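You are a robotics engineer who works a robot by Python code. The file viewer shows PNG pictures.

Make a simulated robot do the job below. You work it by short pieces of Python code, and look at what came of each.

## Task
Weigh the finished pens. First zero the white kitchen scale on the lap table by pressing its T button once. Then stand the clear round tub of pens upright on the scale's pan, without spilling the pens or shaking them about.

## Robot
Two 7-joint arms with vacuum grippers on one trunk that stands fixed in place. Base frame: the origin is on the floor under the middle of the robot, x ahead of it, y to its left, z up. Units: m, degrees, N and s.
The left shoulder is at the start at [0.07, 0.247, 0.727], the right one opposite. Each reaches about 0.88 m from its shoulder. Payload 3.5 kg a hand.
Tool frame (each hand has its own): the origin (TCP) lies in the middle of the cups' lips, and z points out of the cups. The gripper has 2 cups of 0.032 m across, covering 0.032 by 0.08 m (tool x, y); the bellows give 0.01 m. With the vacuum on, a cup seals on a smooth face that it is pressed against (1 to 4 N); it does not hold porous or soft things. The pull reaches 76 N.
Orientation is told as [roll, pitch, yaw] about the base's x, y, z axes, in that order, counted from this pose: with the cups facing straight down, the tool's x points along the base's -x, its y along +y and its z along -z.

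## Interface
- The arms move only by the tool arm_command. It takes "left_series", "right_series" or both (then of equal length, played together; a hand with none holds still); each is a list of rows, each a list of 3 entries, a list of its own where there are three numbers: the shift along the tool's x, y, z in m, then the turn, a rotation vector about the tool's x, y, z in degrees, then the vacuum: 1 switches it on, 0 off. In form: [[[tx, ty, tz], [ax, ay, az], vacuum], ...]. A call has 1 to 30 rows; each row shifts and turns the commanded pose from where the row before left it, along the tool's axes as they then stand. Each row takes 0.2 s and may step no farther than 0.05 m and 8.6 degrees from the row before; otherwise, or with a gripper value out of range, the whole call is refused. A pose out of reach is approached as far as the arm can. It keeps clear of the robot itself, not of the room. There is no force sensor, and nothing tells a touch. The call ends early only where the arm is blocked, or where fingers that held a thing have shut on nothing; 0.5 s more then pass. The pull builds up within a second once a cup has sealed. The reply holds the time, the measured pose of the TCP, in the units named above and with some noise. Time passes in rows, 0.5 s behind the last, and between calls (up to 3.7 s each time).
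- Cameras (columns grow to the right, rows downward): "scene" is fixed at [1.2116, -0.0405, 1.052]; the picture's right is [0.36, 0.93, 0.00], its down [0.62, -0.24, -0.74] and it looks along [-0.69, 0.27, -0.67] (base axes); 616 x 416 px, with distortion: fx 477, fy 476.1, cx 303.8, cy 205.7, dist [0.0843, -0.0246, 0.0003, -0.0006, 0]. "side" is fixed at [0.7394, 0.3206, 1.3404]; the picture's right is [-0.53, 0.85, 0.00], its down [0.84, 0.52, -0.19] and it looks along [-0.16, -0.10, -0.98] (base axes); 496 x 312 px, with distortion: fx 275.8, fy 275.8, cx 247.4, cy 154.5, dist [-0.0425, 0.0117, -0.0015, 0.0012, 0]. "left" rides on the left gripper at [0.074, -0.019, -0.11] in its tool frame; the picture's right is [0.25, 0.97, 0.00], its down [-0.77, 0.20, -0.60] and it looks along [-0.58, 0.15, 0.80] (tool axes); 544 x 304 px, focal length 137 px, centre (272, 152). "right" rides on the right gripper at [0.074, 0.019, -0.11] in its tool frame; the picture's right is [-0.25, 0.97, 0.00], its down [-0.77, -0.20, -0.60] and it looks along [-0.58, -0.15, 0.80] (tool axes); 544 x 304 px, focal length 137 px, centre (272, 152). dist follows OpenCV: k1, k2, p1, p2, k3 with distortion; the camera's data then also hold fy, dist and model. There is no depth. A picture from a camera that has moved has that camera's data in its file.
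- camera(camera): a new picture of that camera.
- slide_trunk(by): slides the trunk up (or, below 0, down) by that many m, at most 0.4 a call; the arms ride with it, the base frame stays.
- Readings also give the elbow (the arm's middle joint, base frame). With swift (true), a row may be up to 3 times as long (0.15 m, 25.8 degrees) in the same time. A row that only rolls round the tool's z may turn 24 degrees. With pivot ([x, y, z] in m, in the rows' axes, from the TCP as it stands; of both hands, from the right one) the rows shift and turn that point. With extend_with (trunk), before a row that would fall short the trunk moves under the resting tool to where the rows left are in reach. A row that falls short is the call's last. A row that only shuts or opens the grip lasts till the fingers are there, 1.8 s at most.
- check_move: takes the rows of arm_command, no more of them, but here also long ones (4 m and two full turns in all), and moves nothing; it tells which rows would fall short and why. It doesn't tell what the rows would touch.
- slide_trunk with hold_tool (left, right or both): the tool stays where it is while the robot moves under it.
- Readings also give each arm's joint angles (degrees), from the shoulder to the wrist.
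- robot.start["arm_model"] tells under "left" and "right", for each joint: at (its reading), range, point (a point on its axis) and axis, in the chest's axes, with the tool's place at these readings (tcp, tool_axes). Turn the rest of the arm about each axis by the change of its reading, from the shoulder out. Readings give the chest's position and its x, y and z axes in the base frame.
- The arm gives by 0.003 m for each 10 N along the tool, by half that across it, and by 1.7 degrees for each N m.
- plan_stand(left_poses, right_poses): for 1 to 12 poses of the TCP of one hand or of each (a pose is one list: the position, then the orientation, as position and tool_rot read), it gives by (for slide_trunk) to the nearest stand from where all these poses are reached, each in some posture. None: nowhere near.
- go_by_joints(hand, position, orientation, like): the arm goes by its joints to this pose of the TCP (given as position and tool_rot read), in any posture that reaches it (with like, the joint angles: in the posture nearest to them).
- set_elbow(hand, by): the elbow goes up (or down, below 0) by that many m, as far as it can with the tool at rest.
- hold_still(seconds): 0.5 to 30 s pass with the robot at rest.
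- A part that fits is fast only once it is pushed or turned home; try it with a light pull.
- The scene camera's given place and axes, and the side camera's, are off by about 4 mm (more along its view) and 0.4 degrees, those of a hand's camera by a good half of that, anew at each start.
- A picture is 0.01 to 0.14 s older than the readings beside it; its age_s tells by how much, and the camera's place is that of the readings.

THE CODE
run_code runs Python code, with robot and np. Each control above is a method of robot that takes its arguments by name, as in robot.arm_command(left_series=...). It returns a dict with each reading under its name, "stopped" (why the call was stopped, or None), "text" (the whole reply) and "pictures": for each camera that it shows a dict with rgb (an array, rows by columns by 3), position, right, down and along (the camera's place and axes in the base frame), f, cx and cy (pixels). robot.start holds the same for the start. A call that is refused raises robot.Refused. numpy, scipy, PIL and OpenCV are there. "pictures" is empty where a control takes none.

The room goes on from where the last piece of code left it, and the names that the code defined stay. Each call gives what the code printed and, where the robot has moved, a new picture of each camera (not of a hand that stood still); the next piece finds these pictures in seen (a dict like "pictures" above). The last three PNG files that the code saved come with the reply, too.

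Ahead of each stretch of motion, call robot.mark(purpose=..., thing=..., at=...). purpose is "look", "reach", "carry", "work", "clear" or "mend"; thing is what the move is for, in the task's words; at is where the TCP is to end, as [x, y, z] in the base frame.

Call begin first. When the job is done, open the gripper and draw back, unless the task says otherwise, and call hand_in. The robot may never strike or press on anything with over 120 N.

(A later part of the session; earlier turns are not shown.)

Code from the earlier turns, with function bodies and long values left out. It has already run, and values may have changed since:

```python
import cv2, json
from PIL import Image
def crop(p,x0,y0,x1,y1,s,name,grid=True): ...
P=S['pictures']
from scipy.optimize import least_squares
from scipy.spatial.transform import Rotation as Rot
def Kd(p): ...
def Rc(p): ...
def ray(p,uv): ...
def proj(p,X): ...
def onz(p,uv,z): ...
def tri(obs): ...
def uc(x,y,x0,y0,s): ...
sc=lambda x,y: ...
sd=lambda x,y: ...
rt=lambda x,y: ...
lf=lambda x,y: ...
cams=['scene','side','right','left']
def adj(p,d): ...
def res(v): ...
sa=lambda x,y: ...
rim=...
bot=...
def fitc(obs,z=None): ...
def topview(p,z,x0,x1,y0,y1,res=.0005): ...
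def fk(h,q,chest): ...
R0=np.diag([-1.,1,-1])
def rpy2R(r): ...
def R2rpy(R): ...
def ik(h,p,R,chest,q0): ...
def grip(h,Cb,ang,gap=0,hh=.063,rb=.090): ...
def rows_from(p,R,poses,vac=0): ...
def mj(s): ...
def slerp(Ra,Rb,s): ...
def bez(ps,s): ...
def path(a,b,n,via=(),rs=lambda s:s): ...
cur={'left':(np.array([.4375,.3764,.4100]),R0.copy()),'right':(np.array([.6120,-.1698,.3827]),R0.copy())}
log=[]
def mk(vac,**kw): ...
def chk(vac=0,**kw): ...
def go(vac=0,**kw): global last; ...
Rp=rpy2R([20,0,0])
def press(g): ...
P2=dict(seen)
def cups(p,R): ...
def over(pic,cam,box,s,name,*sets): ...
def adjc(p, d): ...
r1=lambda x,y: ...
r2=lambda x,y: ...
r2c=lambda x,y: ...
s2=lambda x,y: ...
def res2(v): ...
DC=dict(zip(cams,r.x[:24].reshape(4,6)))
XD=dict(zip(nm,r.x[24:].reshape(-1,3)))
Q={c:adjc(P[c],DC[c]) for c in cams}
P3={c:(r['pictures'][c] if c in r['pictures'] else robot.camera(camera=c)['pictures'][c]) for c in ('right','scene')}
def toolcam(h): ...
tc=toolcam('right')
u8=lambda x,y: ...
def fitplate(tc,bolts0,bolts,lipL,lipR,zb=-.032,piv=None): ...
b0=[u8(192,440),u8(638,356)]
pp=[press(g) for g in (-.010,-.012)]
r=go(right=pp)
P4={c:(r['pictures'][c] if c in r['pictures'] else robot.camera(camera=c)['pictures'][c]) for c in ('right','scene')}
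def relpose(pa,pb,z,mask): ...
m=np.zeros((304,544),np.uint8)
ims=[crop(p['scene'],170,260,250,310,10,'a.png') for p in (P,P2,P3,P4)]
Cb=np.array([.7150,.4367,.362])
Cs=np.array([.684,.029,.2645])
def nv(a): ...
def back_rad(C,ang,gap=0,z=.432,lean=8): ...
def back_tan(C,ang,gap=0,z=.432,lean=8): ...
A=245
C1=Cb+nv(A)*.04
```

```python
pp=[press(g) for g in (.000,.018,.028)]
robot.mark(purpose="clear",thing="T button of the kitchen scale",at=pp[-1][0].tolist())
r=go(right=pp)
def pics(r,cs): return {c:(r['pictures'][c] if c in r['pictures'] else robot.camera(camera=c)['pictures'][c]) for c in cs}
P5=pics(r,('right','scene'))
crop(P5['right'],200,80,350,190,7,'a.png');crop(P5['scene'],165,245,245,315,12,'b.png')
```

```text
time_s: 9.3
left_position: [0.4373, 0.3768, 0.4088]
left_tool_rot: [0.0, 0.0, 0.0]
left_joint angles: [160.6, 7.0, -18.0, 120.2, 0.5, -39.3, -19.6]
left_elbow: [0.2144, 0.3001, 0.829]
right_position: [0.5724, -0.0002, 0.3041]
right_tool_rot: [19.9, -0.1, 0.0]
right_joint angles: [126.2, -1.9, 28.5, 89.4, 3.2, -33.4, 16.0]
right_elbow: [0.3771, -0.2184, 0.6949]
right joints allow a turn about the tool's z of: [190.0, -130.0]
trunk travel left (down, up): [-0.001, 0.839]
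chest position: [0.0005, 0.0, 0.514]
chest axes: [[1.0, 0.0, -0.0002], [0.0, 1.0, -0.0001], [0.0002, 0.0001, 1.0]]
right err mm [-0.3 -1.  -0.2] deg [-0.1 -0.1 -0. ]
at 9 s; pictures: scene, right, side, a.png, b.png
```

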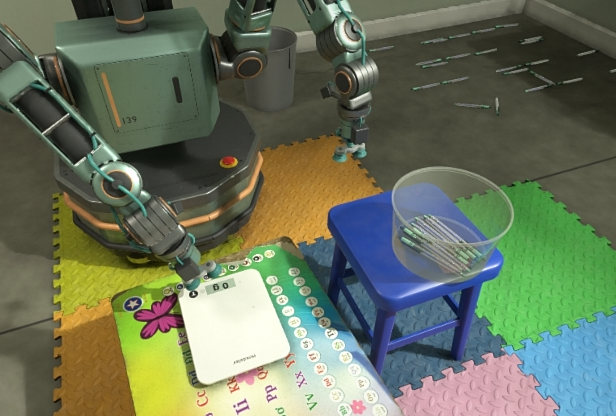

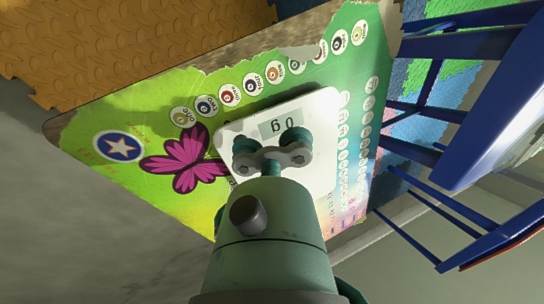

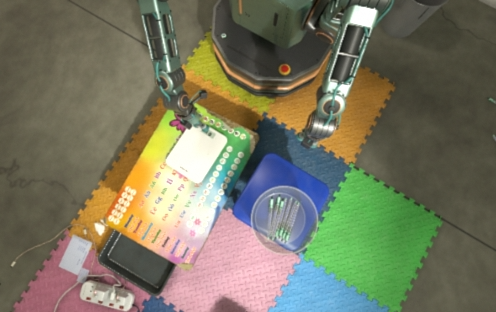

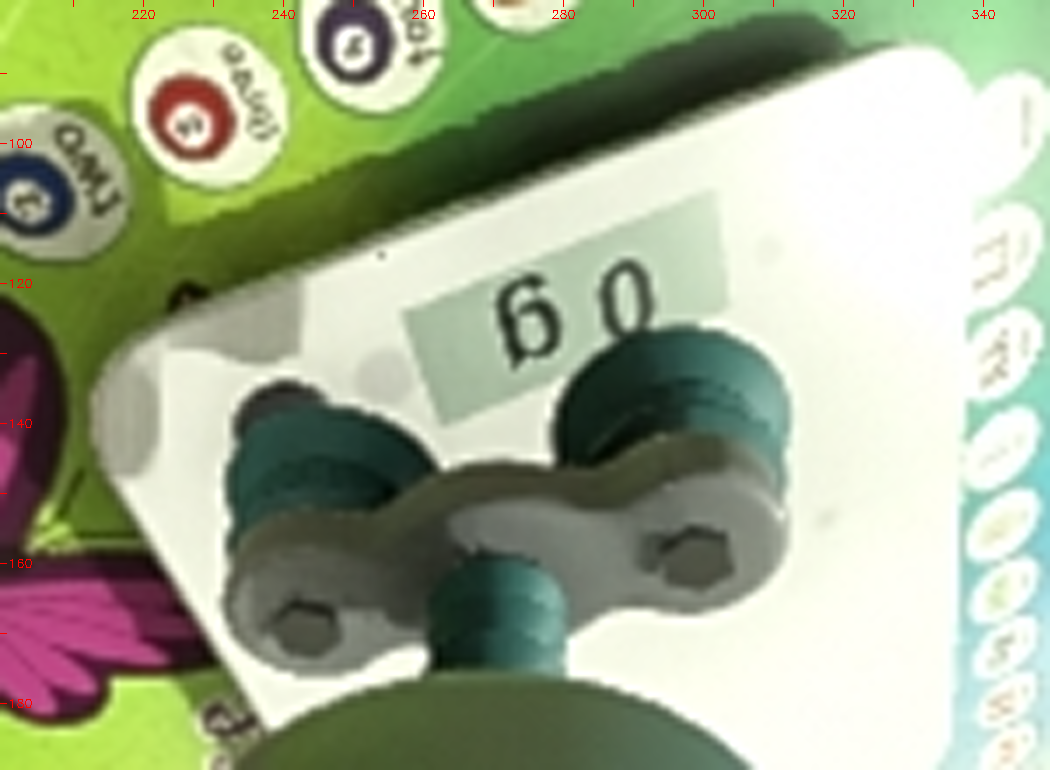

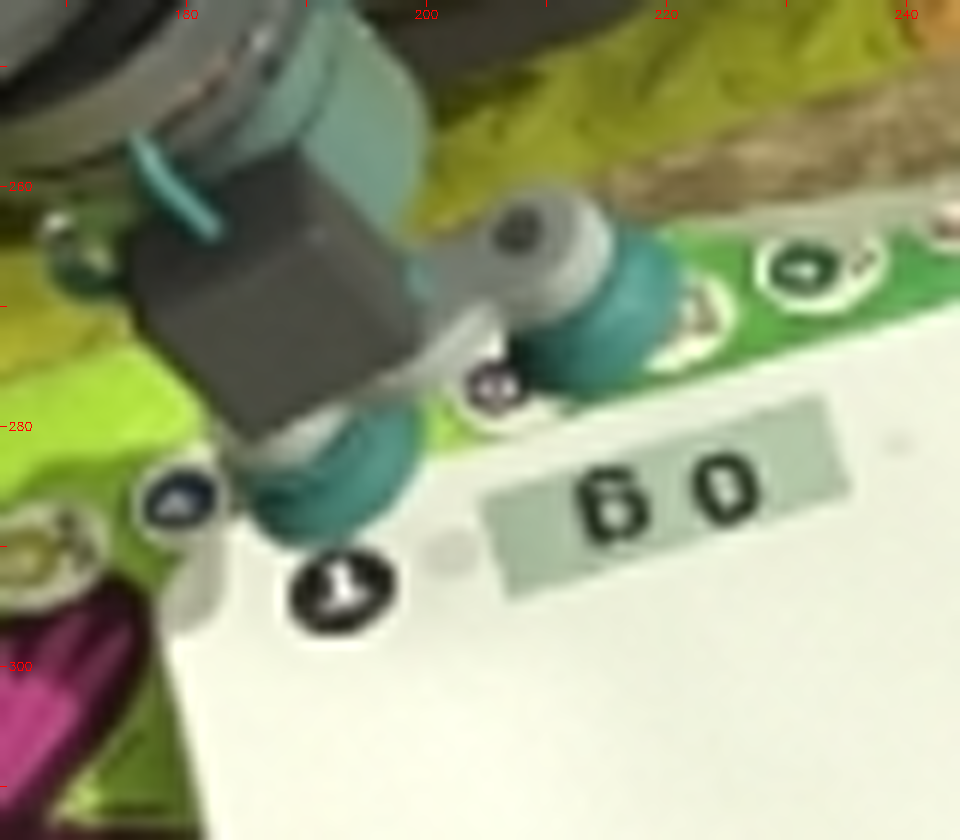

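```python
A=245;C1=Cb+nv(A)*.035
g0=grip('right',C1,A,0,.064)
lh=back_tan(Cb,A,.014,z=.508,lean=8)
N=18
Rr=path(cur['right'],g0,N,via=[[.575,.03,.41],[.62,.23,.435]])
L=path(cur['left'],lh,N,via=[[.47,.377,.55],[.62,.38,.56]])
for a,b in zip(L,Rr): print(a[0],(a[0]-a[1][:,2]*.18),'|',b[0],b[0]-b[1][:,2]*.18,R2rpy(b[1]).round(0))
chk(left=L,right=Rr)
# look ahead: whole right-hand job
def pitched(pose,deg,piv=.027):
    p,R=pose; R2=R@Rot.from_rotvec([-deg,0,0],degrees=True).as_matrix()
    return p-R[:,2]*piv+R2[:,2]*piv,R2
g1=pitched(g0,11); print(g1[1][:,2])
gs=pitched(grip('right',Cs,255,0,.064),11)
u=np.array([0,0,1.])
chk(right=Rr+[g1,(g1[0]+.04*u,g1[1]),(np.array([.655,.1,.465]),g1[1]),(gs[0]+.1*u,gs[1]),gs,grip('right',Cs,255,0,.064),grip('right',Cs,255,.06,.064)])
chk(left=L+[back_tan(Cb,A,.012,z=.427,lean=14),back_tan(C1,A,-.015,z=.427,lean=15),back_tan(C1,A,.02,z=.43,lean=15),back_tan(C1,A,.02,z=.53,lean=8)])
Image.fromarray(topview(Q['side'],.246,.35,1.1,-.35,.6,.001)).save('a.png')
```

```text
[0.4384 0.3764 0.4137] [0.4386 0.3765 0.5937] | [0.5728 0.0016 0.3071] [ 0.5721 -0.0619  0.4755] [21. -0. -0.]
[0.4413 0.3765 0.4239] [0.442  0.377  0.6039] | [0.5731 0.0044 0.3149] [ 0.5706 -0.0646  0.4811] [23. -1. -1.]
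[0.4466 0.3766 0.439 ] [0.4482 0.3777 0.619 ] | [0.5739 0.01   0.3265] [ 0.5685 -0.0673  0.4889] [25. -1. -2.]
[0.455  0.3767 0.4569] [0.4577 0.3787 0.6369] | [0.5755 0.0194 0.3405] [ 0.5661 -0.0684  0.4974] [29. -2. -3.]
[0.4671 0.377  0.4758] [0.471  0.3801 0.6557] | [0.5782 0.0337 0.3558] [ 0.5639 -0.0662  0.5049] [34. -3. -4.]
[0.483  0.3773 0.4939] [0.4882 0.3818 0.6737] | [0.5823 0.053  0.371 ] [ 0.5623 -0.0595  0.5101] [39. -3. -6.]
[0.5026 0.3777 0.5097] [0.509  0.3838 0.6895] | [0.5877 0.0774 0.3853] [ 0.5614 -0.0476  0.5121] [45. -4. -8.]
[0.5251 0.3782 0.5223] [0.5327 0.386  0.7019] | [0.5944 0.106  0.3978] [ 0.5614 -0.0307  0.5103] [ 51.  -4. -10.]
[0.5496 0.3787 0.531 ] [0.5583 0.3885 0.7105] | [0.6022 0.1374 0.4082] [ 0.5623 -0.0093  0.5046] [ 58.  -4. -12.]
[0.5749 0.3792 0.5358] [0.5844 0.3911 0.7151] | [0.6108 0.1701 0.4161] [0.5642 0.0153 0.4954] [ 64.  -4. -15.]
[0.5997 0.3798 0.5368] [0.6098 0.3937 0.716 ] | [0.6197 0.2022 0.4218] [0.5667 0.0416 0.4835] [ 70.  -4. -17.]
[0.6227 0.3804 0.5348] [0.6332 0.3962 0.7137] | [0.6286 0.232  0.4253] [0.5698 0.0678 0.4698] [ 76.  -3. -19.]
[0.6429 0.3809 0.5304] [0.6537 0.3986 0.7092] | [0.637  0.2583 0.4272] [0.5732 0.0924 0.4553] [ 81.  -3. -21.]
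[0.6598 0.3813 0.5246] [0.6706 0.4007 0.7032] | [0.6446 0.2801 0.4277] [0.5765 0.1141 0.4413] [ 86.  -2. -22.]
[0.6729 0.3816 0.5185] [0.6836 0.4024 0.697 ] | [0.6509 0.297  0.4274] [0.5795 0.1318 0.4289] [ 90.  -1. -23.]
[0.6821 0.3819 0.5131] [0.6928 0.4037 0.6915] | [0.6557 0.3089 0.4268] [0.5819 0.1449 0.4191] [ 92.  -1. -24.]
[0.6877 0.3821 0.5094] [0.6983 0.4045 0.6877] | [0.6587 0.3159 0.4262] [0.5835 0.153  0.4126] [ 94.  -0. -25.]
[0.6896 0.3821 0.508 ] [0.7001 0.4048 0.6862] | [0.6598 0.3183 0.426 ] [0.584  0.1558 0.4103] [ 95.   0. -25.]
left_series 18 max step 0.026 5.43
right_series 18 max step 0.0347 6.51
every row is in reach
[0.4062 0.8712 0.2756]
right_series 25 max step 0.2176 11.0
every row is in reach
left_series 22 max step 0.1 7.0
every row is in reach
at 9 s; pictures: scene, side, a.png
```

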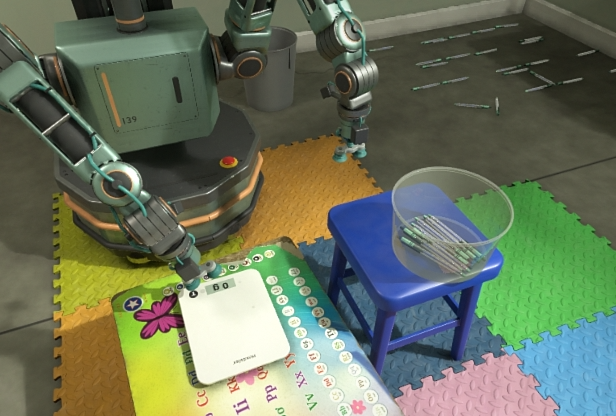

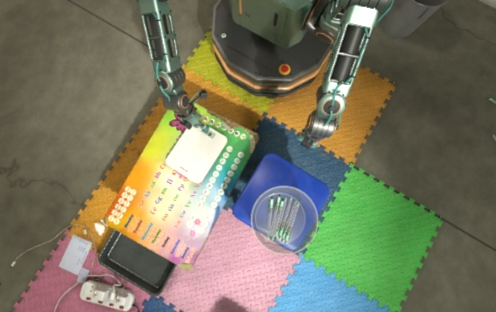

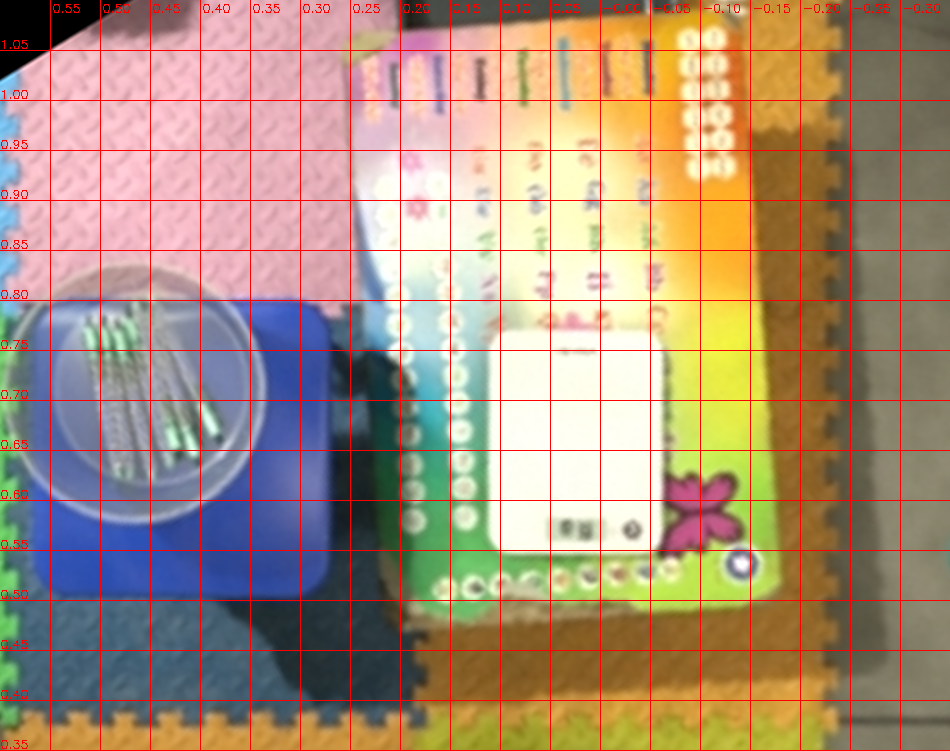

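```python
robot.mark(purpose="reach",thing="clear round tub of pens",at=g0[0].tolist())
r=go(left=L,right=Rr)
P6=pics(r,cams)
def circ(C,rad,z,n=90):
    t=np.linspace(0,2*np.pi,n,endpoint=False); return np.c_[C[0]+rad*np.cos(t),C[1]+rad*np.sin(t),z+0*t]
def tub(C): return np.vstack([circ(C,.090,C[2]),circ(C,.102,C[2]+.1145)])
over(P6['right'],adjc(P6['right'],DC['right']),(110,0,450,260),3,'a.png',tub(Cb))
over(P6['left'],adjc(P6['left'],DC['left']),(120,0,430,260),4,'b.png',tub(Cb),cups(*cur['right']))
over(P6['scene'],Q['scene'],(300,110,530,310),5,'c.png',tub(Cb),cups(*cur['right']),cups(*cur['left']))
```

```text
time_s: 14.0
left_position: [0.6885, 0.382, 0.5065]
left_tool_rot: [0.0, 8.0, 65.0]
left_joint angles: [123.1, 11.8, -0.7, 34.7, 18.3, -92.4, 36.7]
left_elbow: [0.3793, 0.3223, 0.67]
right_position: [0.6608, 0.3183, 0.4262]
right_tool_rot: [95.1, 0.0, -25.1]
right_joint angles: [90.1, -17.4, 55.8, 46.4, -29.1, 5.9, 22.4]
right_elbow: [0.404, -0.1162, 0.4848]
left joints allow a turn about the tool's z of: [260.0, -160.0]
right joints allow a turn about the tool's z of: [200.0, -210.0]
trunk travel left (down, up): [-0.001, 0.839]
chest position: [0.0005, 0.0, 0.514]
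chest axes: [[1.0, 0.0, -0.0003], [0.0, 1.0, -0.0002], [0.0003, 0.0002, 1.0]]
left err mm [-1.1 -0.1 -1.5] deg [-0. -0. -0.]
right err mm [ 1.  -0.   0.2] deg [ 0.09 -0.04 -0.1 ]
at 14 s; pictures: scene, right, left, side, a.png, b.png, c.png
```

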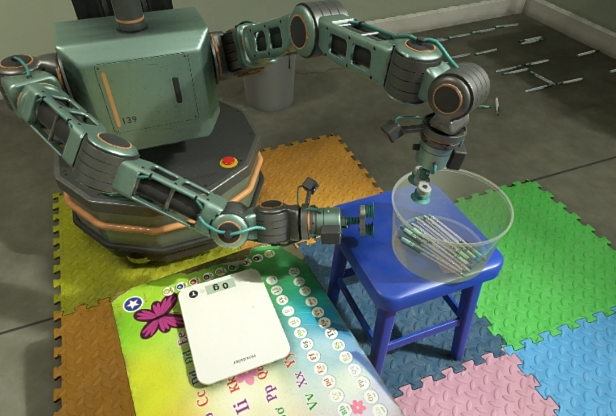

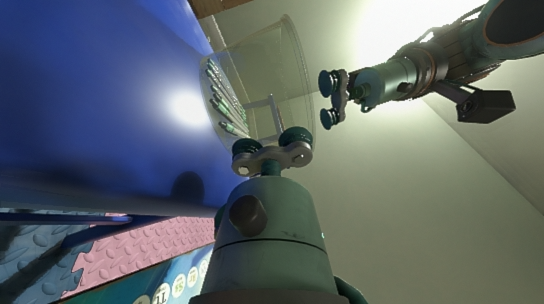

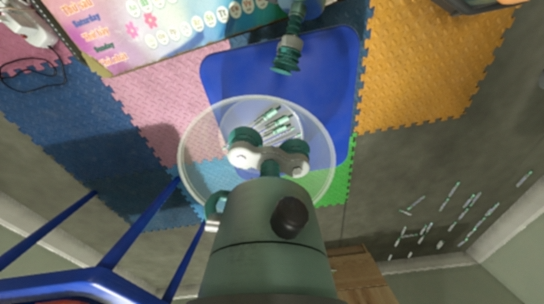

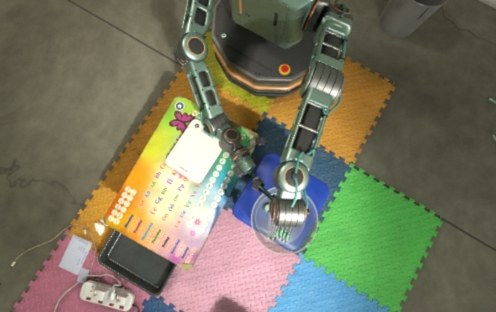

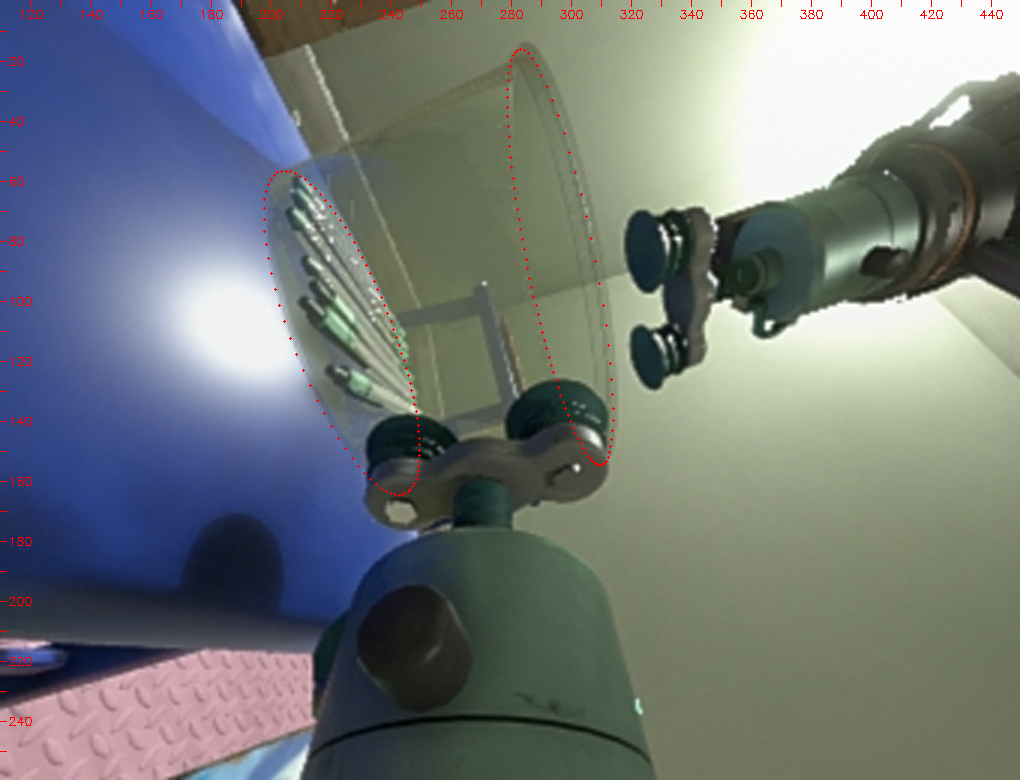

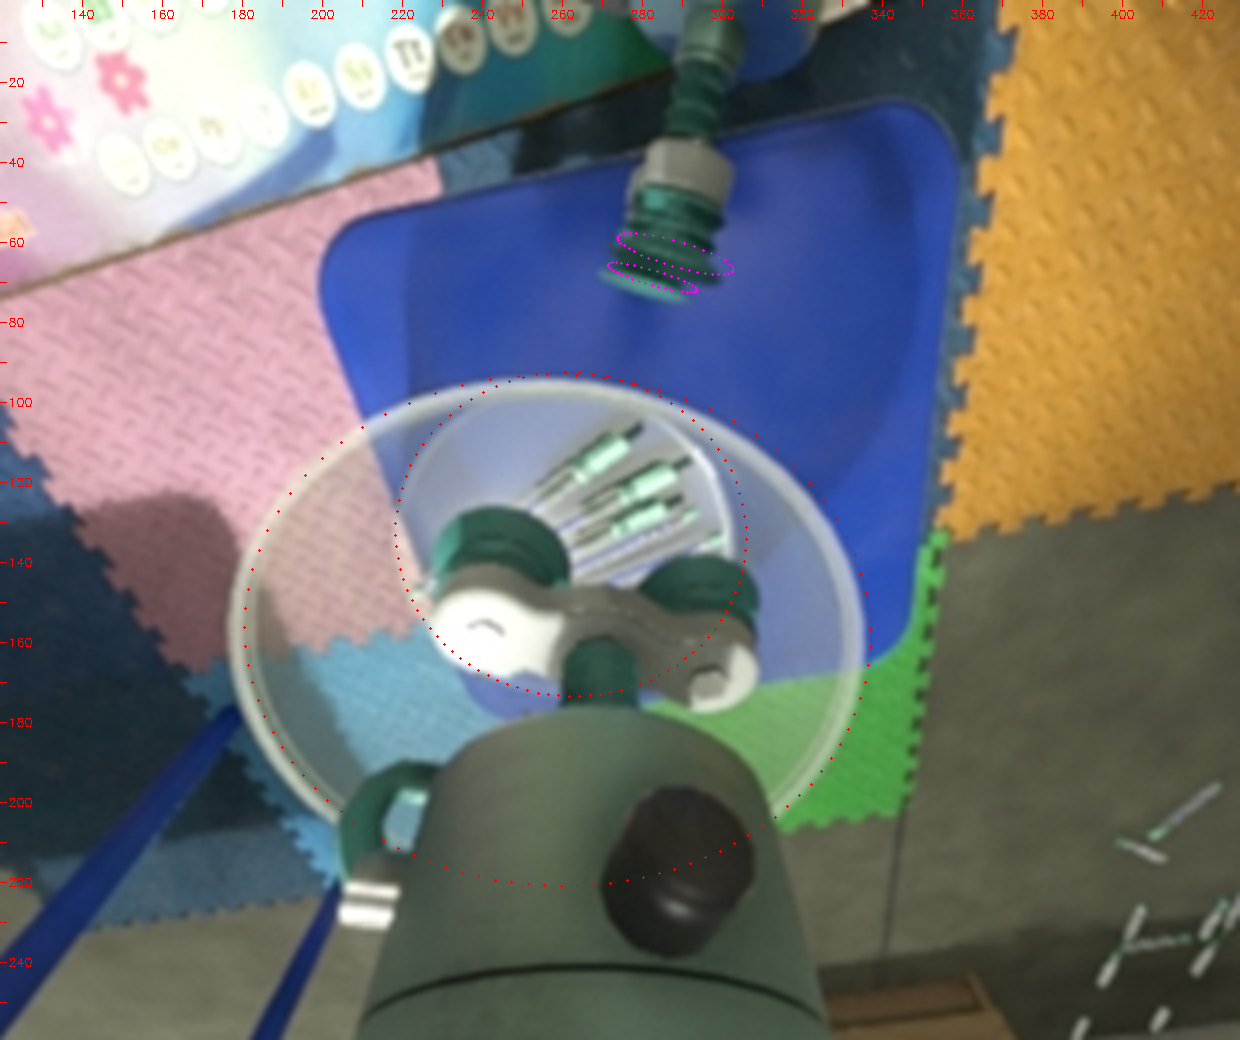

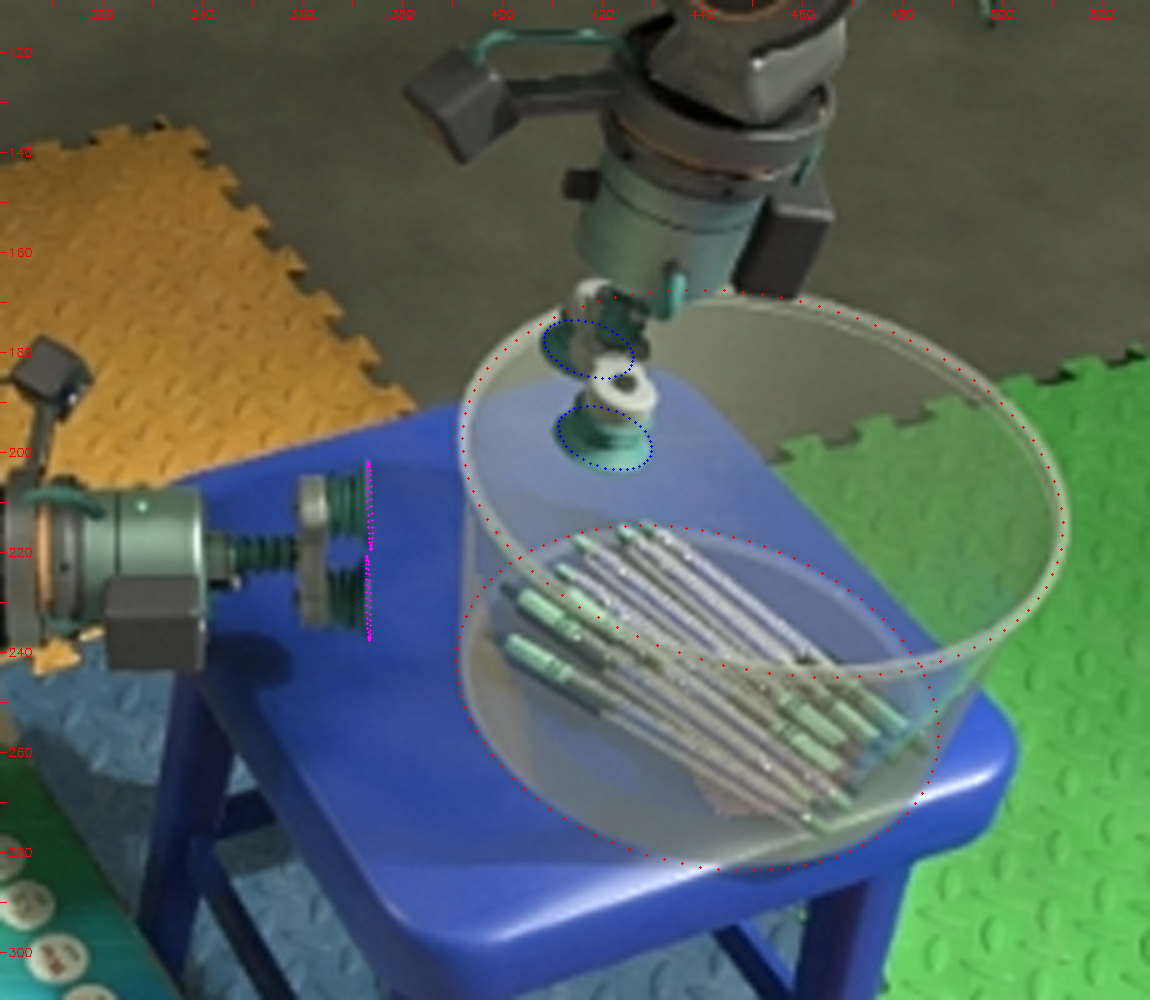

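```python
cur['left']=(cur['left'][0]+[-.0006,0,-.0013],cur['left'][1])
ZL=.426
l1=back_tan(Cb,A,.007,z=ZL,lean=14)
L=path(cur['left'],l1,8,via=[back_tan(Cb,A,.016,z=.44,lean=14)[0]])
l2=back_tan(C1,A,-.011,z=ZL,lean=14)
w=np.array([2.5,3,3,3.5,4.5,5,5,5,4.5,4,3.5,3,3,2.3,1.2]);w=np.cumsum(w)/w.sum()
L+=[(l1[0]+(l2[0]-l1[0])*s,l2[1]) for s in w]
Rr=[cur['right']]*len(L); vac={'left':0,'right':[0]*10+[1]*(len(L)-10)}
if chk(vac,left=L,right=Rr):
    robot.mark(purpose="reach",thing="clear round tub of pens (back its wall against the right cups)",at=l2[0].tolist())
    r=go(vac,left=L,right=Rr)
    P7=pics(r,cams)
    over(P7['right'],adjc(P7['right'],DC['right']),(160,0,400,220),5,'a.png',tub(C1),cups(*cur['right']))
    over(P7['left'],adjc(P7['left'],DC['left']),(170,30,370,220),6,'b.png',cups(*cur['left']),cups(*cur['right']))
    over(P7['scene'],Q['scene'],(300,110,530,310),5,'c.png',tub(C1),cups(*cur['right']),cups(*cur['left']))
```

```text
left_series 23 max step 0.0174 1.1
right_series 23 max step 0.0 0.0
every row is in reach
time_s: 18.9
left_position: [0.6662, 0.3307, 0.4256]
left_tool_rot: [0.0, 13.8, 65.3]
left_joint angles: [126.3, 15.0, 10.7, 56.1, 23.9, -76.5, 37.7]
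left_elbow: [0.3672, 0.3379, 0.684]
right_position: [0.6579, 0.3147, 0.4259]
right_tool_rot: [95.2, 0.0, -25.1]
right_joint angles: [90.3, -16.6, 55.6, 48.0, -29.7, 6.6, 22.0]
right_elbow: [0.4045, -0.1203, 0.4866]
left joints allow a turn about the tool's z of: [300.0, -190.0]
right joints allow a turn about the tool's z of: [200.0, -210.0]
trunk travel left (down, up): [-0.001, 0.839]
chest position: [0.0005, -0.0001, 0.514]
chest axes: [[1.0, 0.0, -0.0002], [0.0, 1.0, 0.0001], [0.0002, -0.0001, 1.0]]
left err mm [ 2.   3.  -0.4] deg [ 0.18 -0.08  0.3 ]
right err mm [-1.9 -3.6 -0.1] deg [ 0.18 -0.08 -0.1 ]
at 19 s; pictures: scene, right, left, side, a.png, b.png, c.png
```

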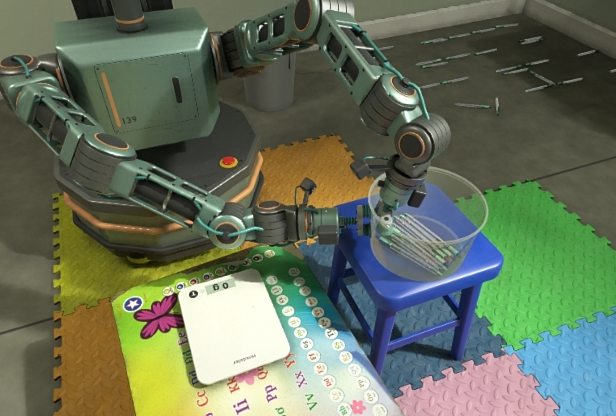

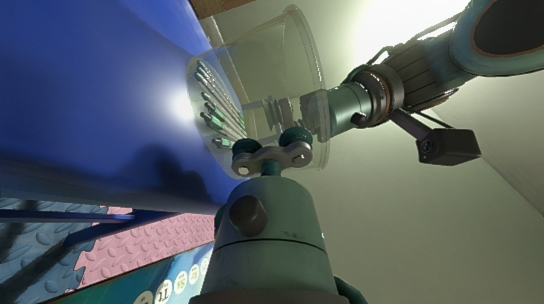

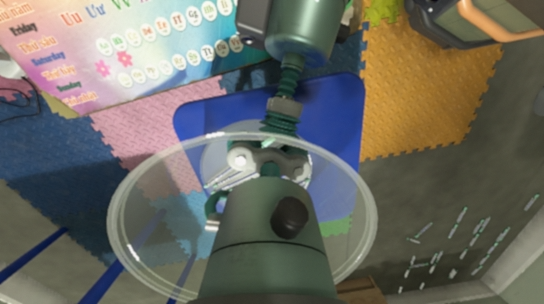

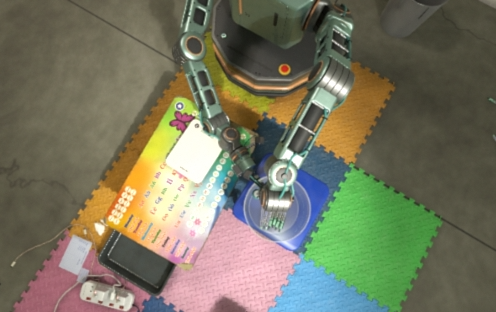

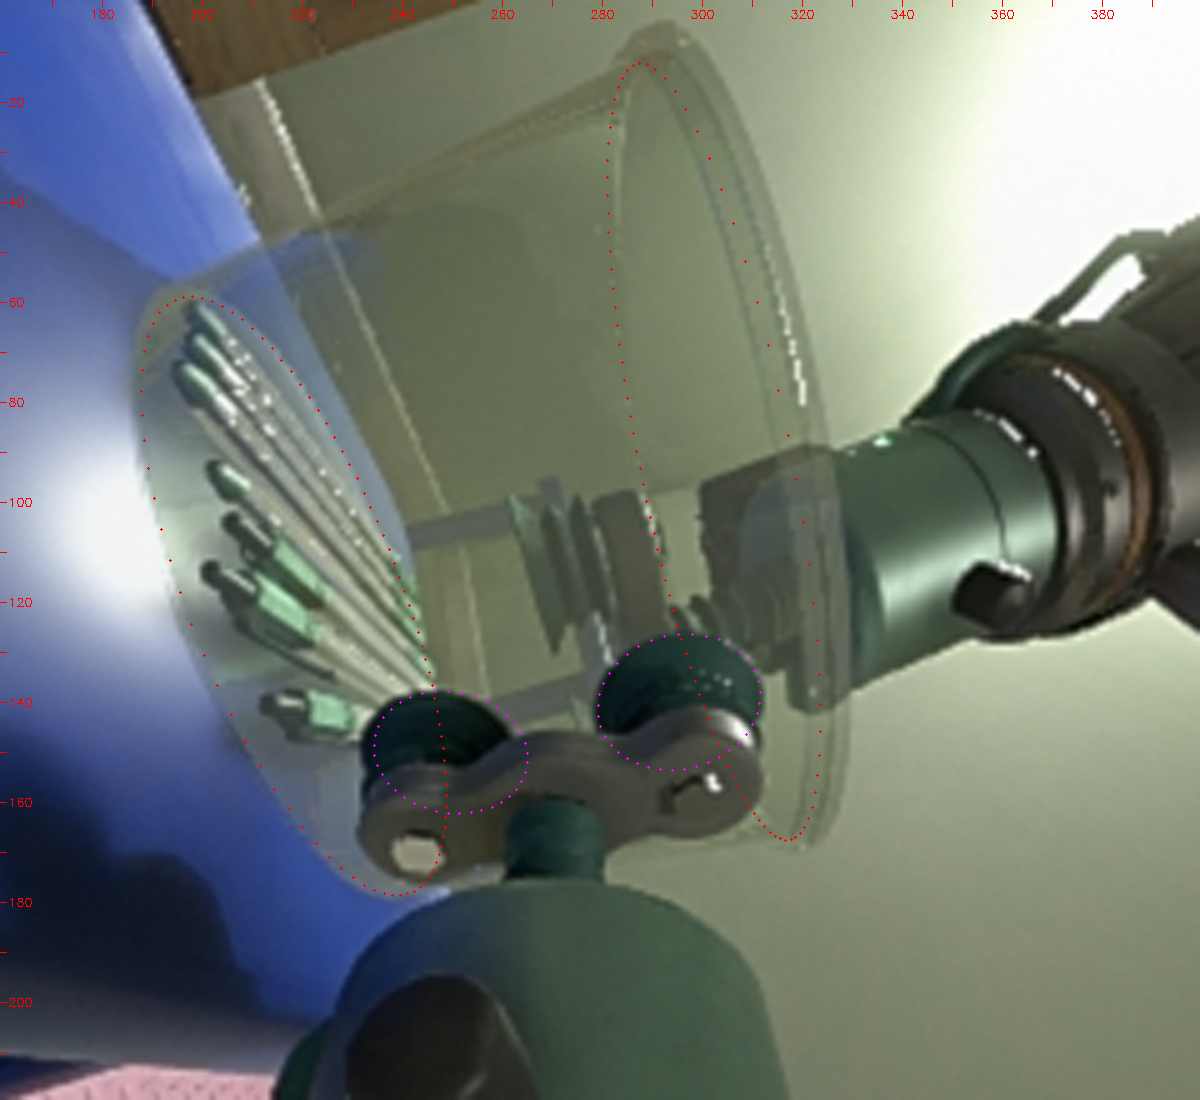

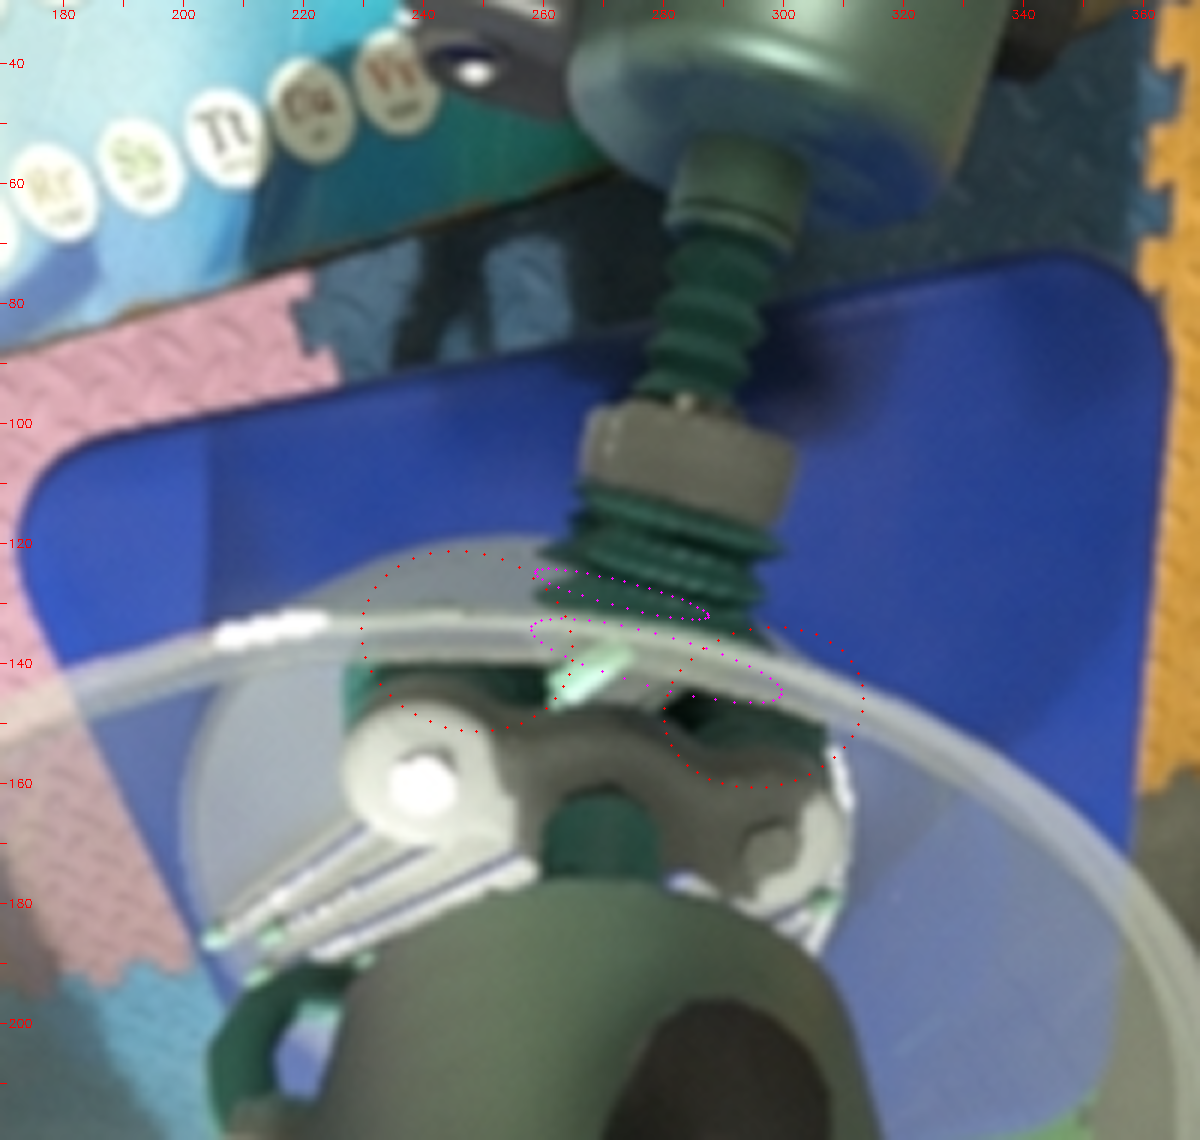

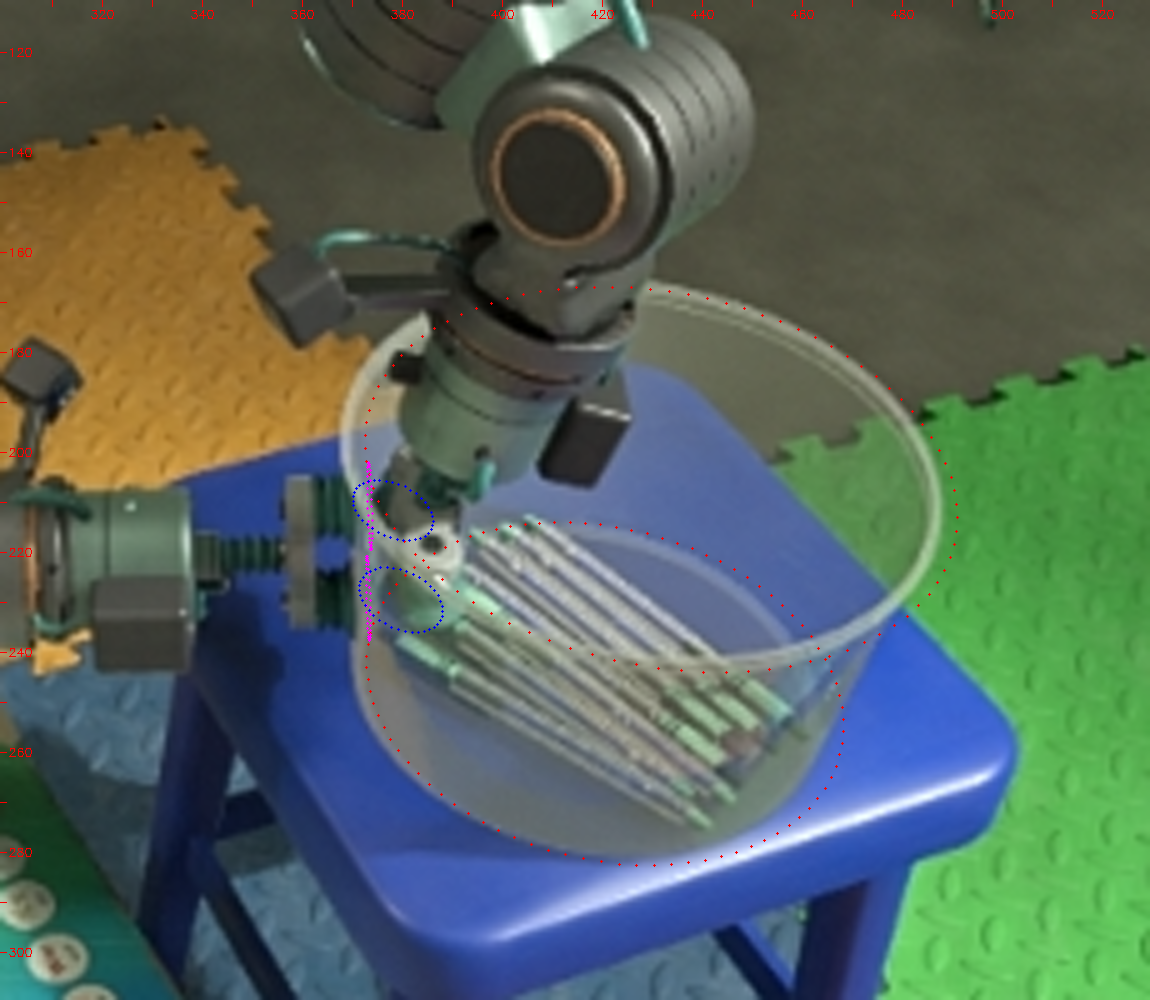

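```python
l3=back_tan(C1,A,.012,z=ZL+.004,lean=14)
L=[(cur['left'][0]+(l3[0]-cur['left'][0])*np.array([s,s,s**4]),l3[1]) for s in (.15,.38,.66,1)]
lend=(np.array([.63,.42,.575]),l3[1])
L+=path(l3,lend,9,via=[l3[0]+[.006,.014,.07],l3[0]+[0,.02,.13]])
Rr=[cur['right']]*(len(L)-4)+[(cur['right'][0]+u*z,cur['right'][1]) for z in (.0015,.0045,.008,.010)]
vac={'left':0,'right':1}
if chk(vac,left=L,right=Rr):
    robot.mark(purpose="carry",thing="clear round tub of pens",at=Rr[-1][0].tolist())
    r=go(vac,left=L,right=Rr)
    P8=pics(r,cams)
    over(P8['right'],adjc(P8['right'],DC['right']),(160,0,400,220),5,'a.png',tub(C1+u*.01),cups(*cur['right']))
    over(P8['scene'],Q['scene'],(300,110,530,310),5,'c.png',tub(C1+u*.01),cups(*cur['right']))
```

```text
left_series 13 max step 0.029 0.0
right_series 13 max step 0.0035 0.0
every row is in reach
time_s: 22.0
left_position: [0.6305, 0.4208, 0.5741]
left_tool_rot: [-0.1, 14.0, 65.1]
left_joint angles: [133.8, 16.4, -4.5, 41.7, 16.7, -99.7, 34.0]
left_elbow: [0.3395, 0.3511, 0.7191]
right_position: [0.6593, 0.3177, 0.4357]
right_tool_rot: [94.8, -0.2, -25.3]
right_joint angles: [91.5, -17.0, 56.2, 47.5, -28.3, 6.1, 22.9]
right_elbow: [0.4034, -0.1174, 0.4958]
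left joints allow a turn about the tool's z of: [50.0, -170.0]
right joints allow a turn about the tool's z of: [200.0, -220.0]
trunk travel left (down, up): [-0.001, 0.839]
chest position: [0.0006, -0.0001, 0.514]
chest axes: [[1.0, 0.0, -0.0004], [0.0, 1.0, 0.0], [0.0004, 0.0, 1.0]]
left err mm [ 0.5  0.8 -0.9] deg [-0.04 -0.09  0.12]
right err mm [-0.5 -0.6 -0.3] deg [-0.27 -0.1  -0.3 ]
at 22 s; pictures: scene, right, left, side, a.png, c.png
```

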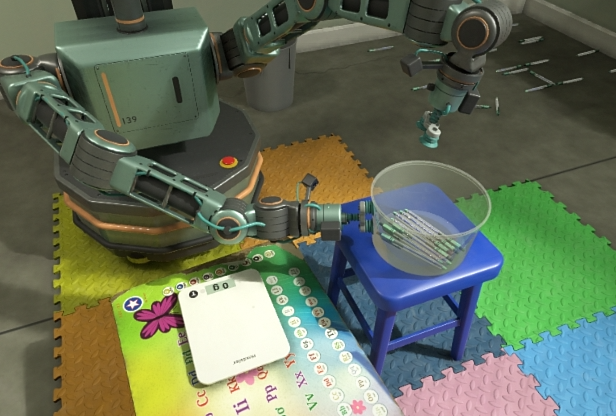

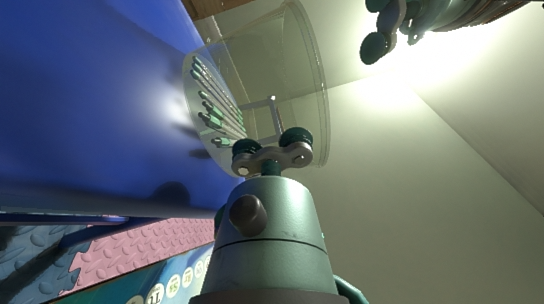

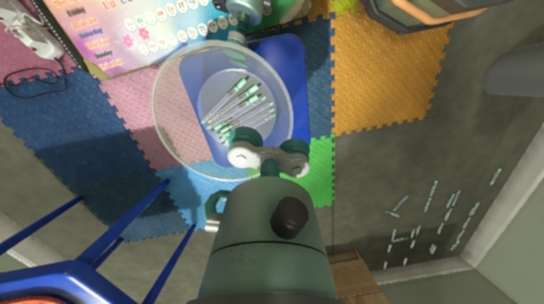

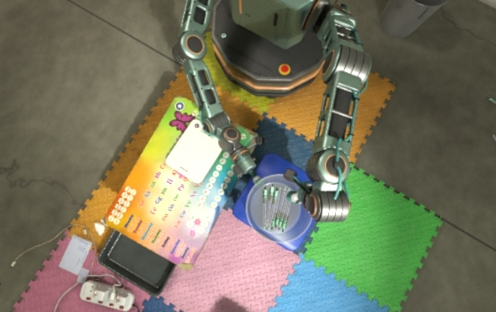

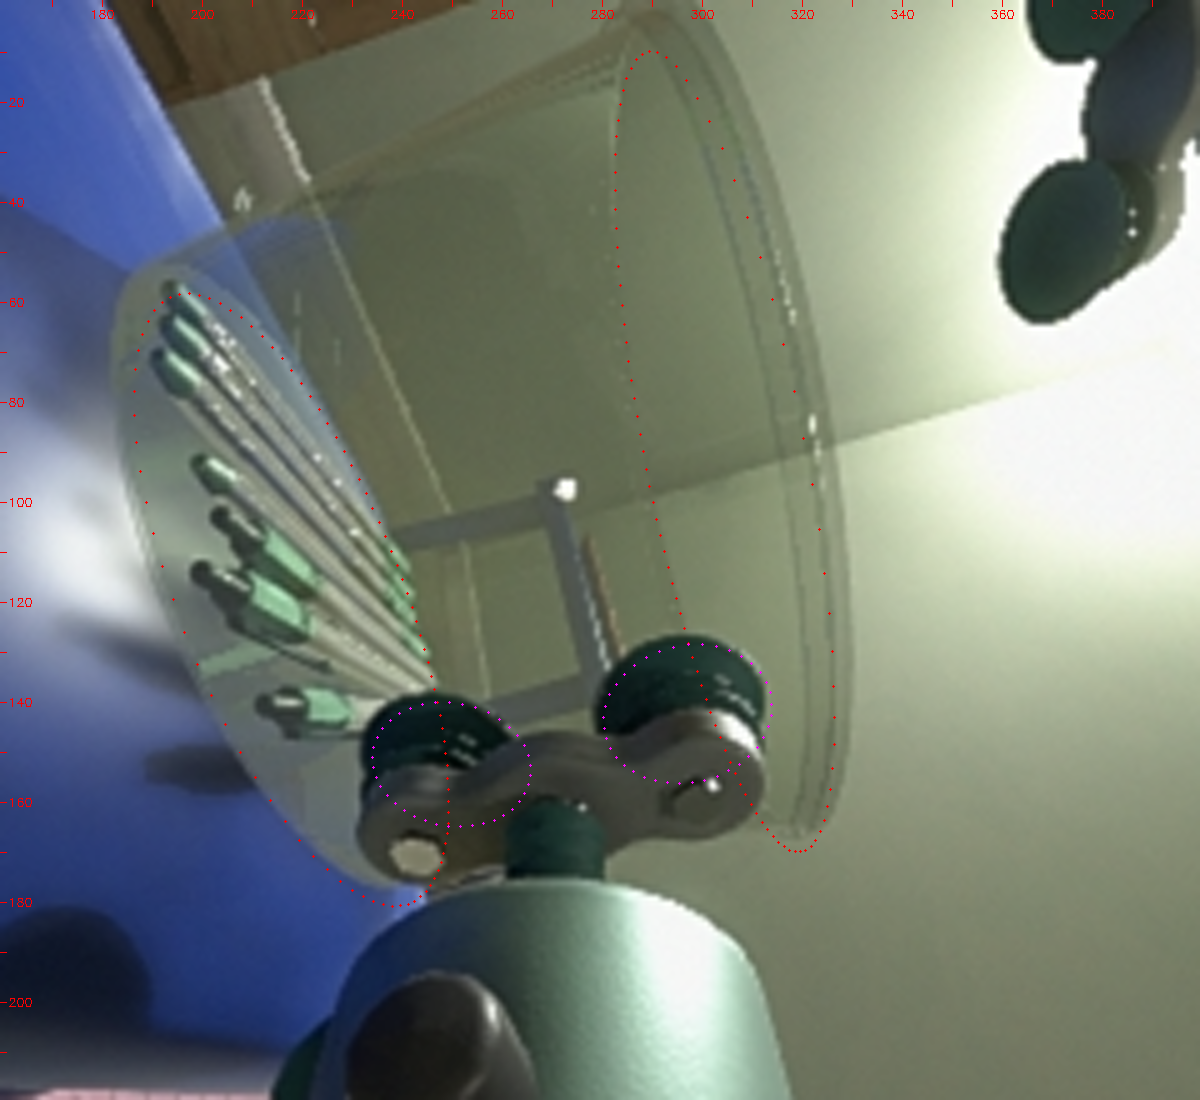

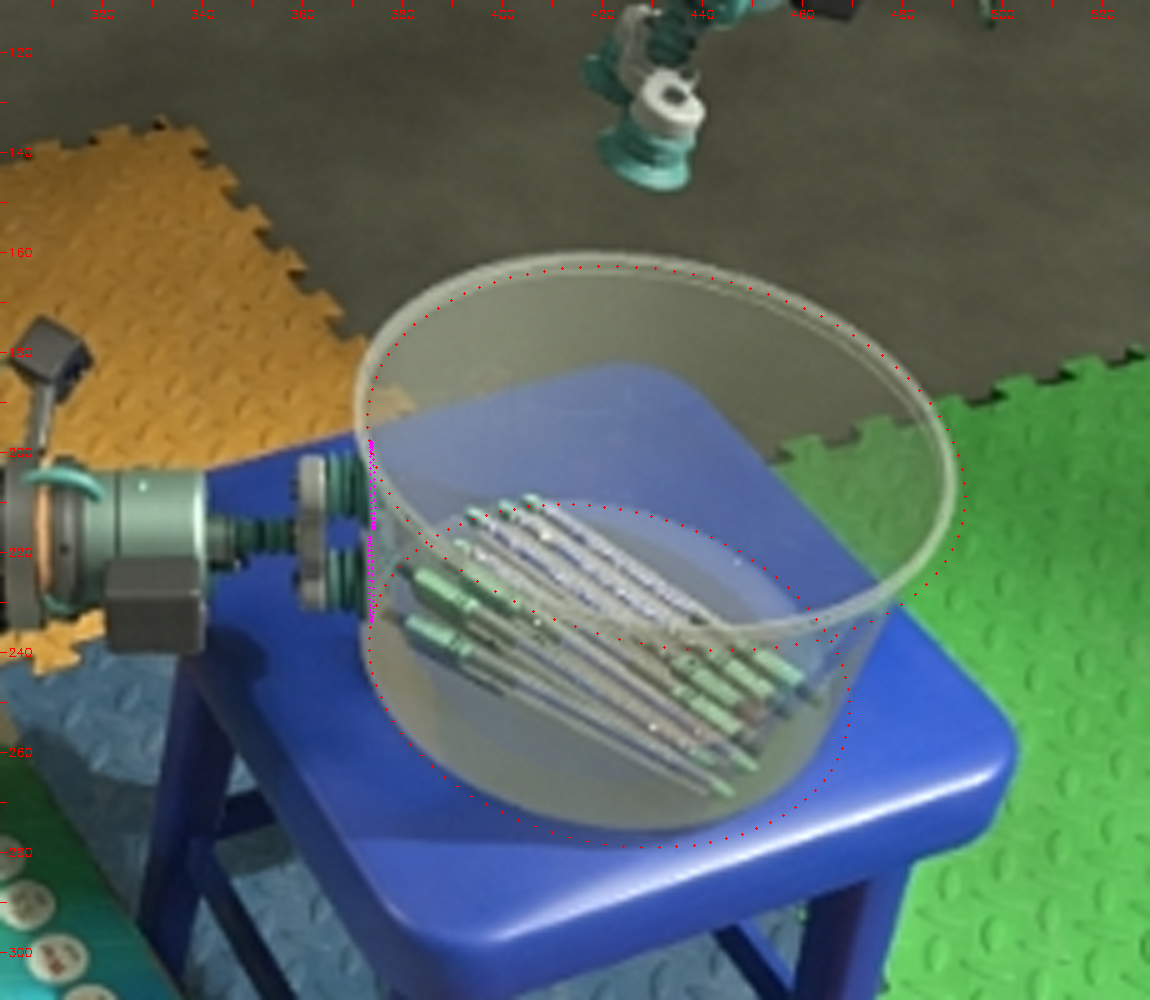

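```python
over(P8['left'],adjc(P8['left'],DC['left']),(140,25,310,195),6,'a.png',tub(C1+u*.01))
over(P8['side'],Q['side'],(225,155,325,255),9,'b.png',tub(C1+u*.01))
s5=lambda x,y:uc(x,y,300,110,5)
rim8=[s5(*a) for a in [(358,415),(372,358),(420,302),(500,266),(590,257),(700,274),(800,318),(880,375),(935,440),(950,490),(935,548),(880,598),(810,624),(740,631),(640,623),(520,590),(440,542),(385,485)]]
bot8=[s5(*a) for a in [(362,645),(385,705),(440,760),(540,812),(640,829),(720,822),(790,790)]]
def fitpose(rimobs,botobs,C0):
    def f(v):
        R=Rot.from_rotvec([v[3],v[4],0],degrees=True).as_matrix();r=[]
        for ob,rad,h in((rimobs,.1018,.1145),(botobs,.0895,0)):
            c=v[:3]+R[:,2]*h
            for cam,uv in ob:
                o,d=ray(cam,uv);x=o+d*((c-o)@R[:,2])/(d@R[:,2]);r.append((np.linalg.norm(x-c)-rad)*1000)
        return r
    r=least_squares(f,np.r_[C0,0,0]);return r.x,np.abs(r.fun).max()
print(fitpose([(Q['scene'],a) for a in rim['scene']],[(Q['scene'],a) for a in bot['scene']],Cb))
print(fitpose([(Q['scene'],a) for a in rim8],[(Q['scene'],a) for a in bot8],C1),C1)
```

```text
(array([ 0.7123,  0.4399,  0.359 ,  0.0154, -0.0278]), np.float64(2.0337951868886344))
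(array([ 0.6877,  0.4054,  0.3663, -1.8459,  0.3233]), np.float64(3.6325661742730997)) [0.7002 0.405  0.362 ]
at 22 s; pictures: a.png, b.png
```

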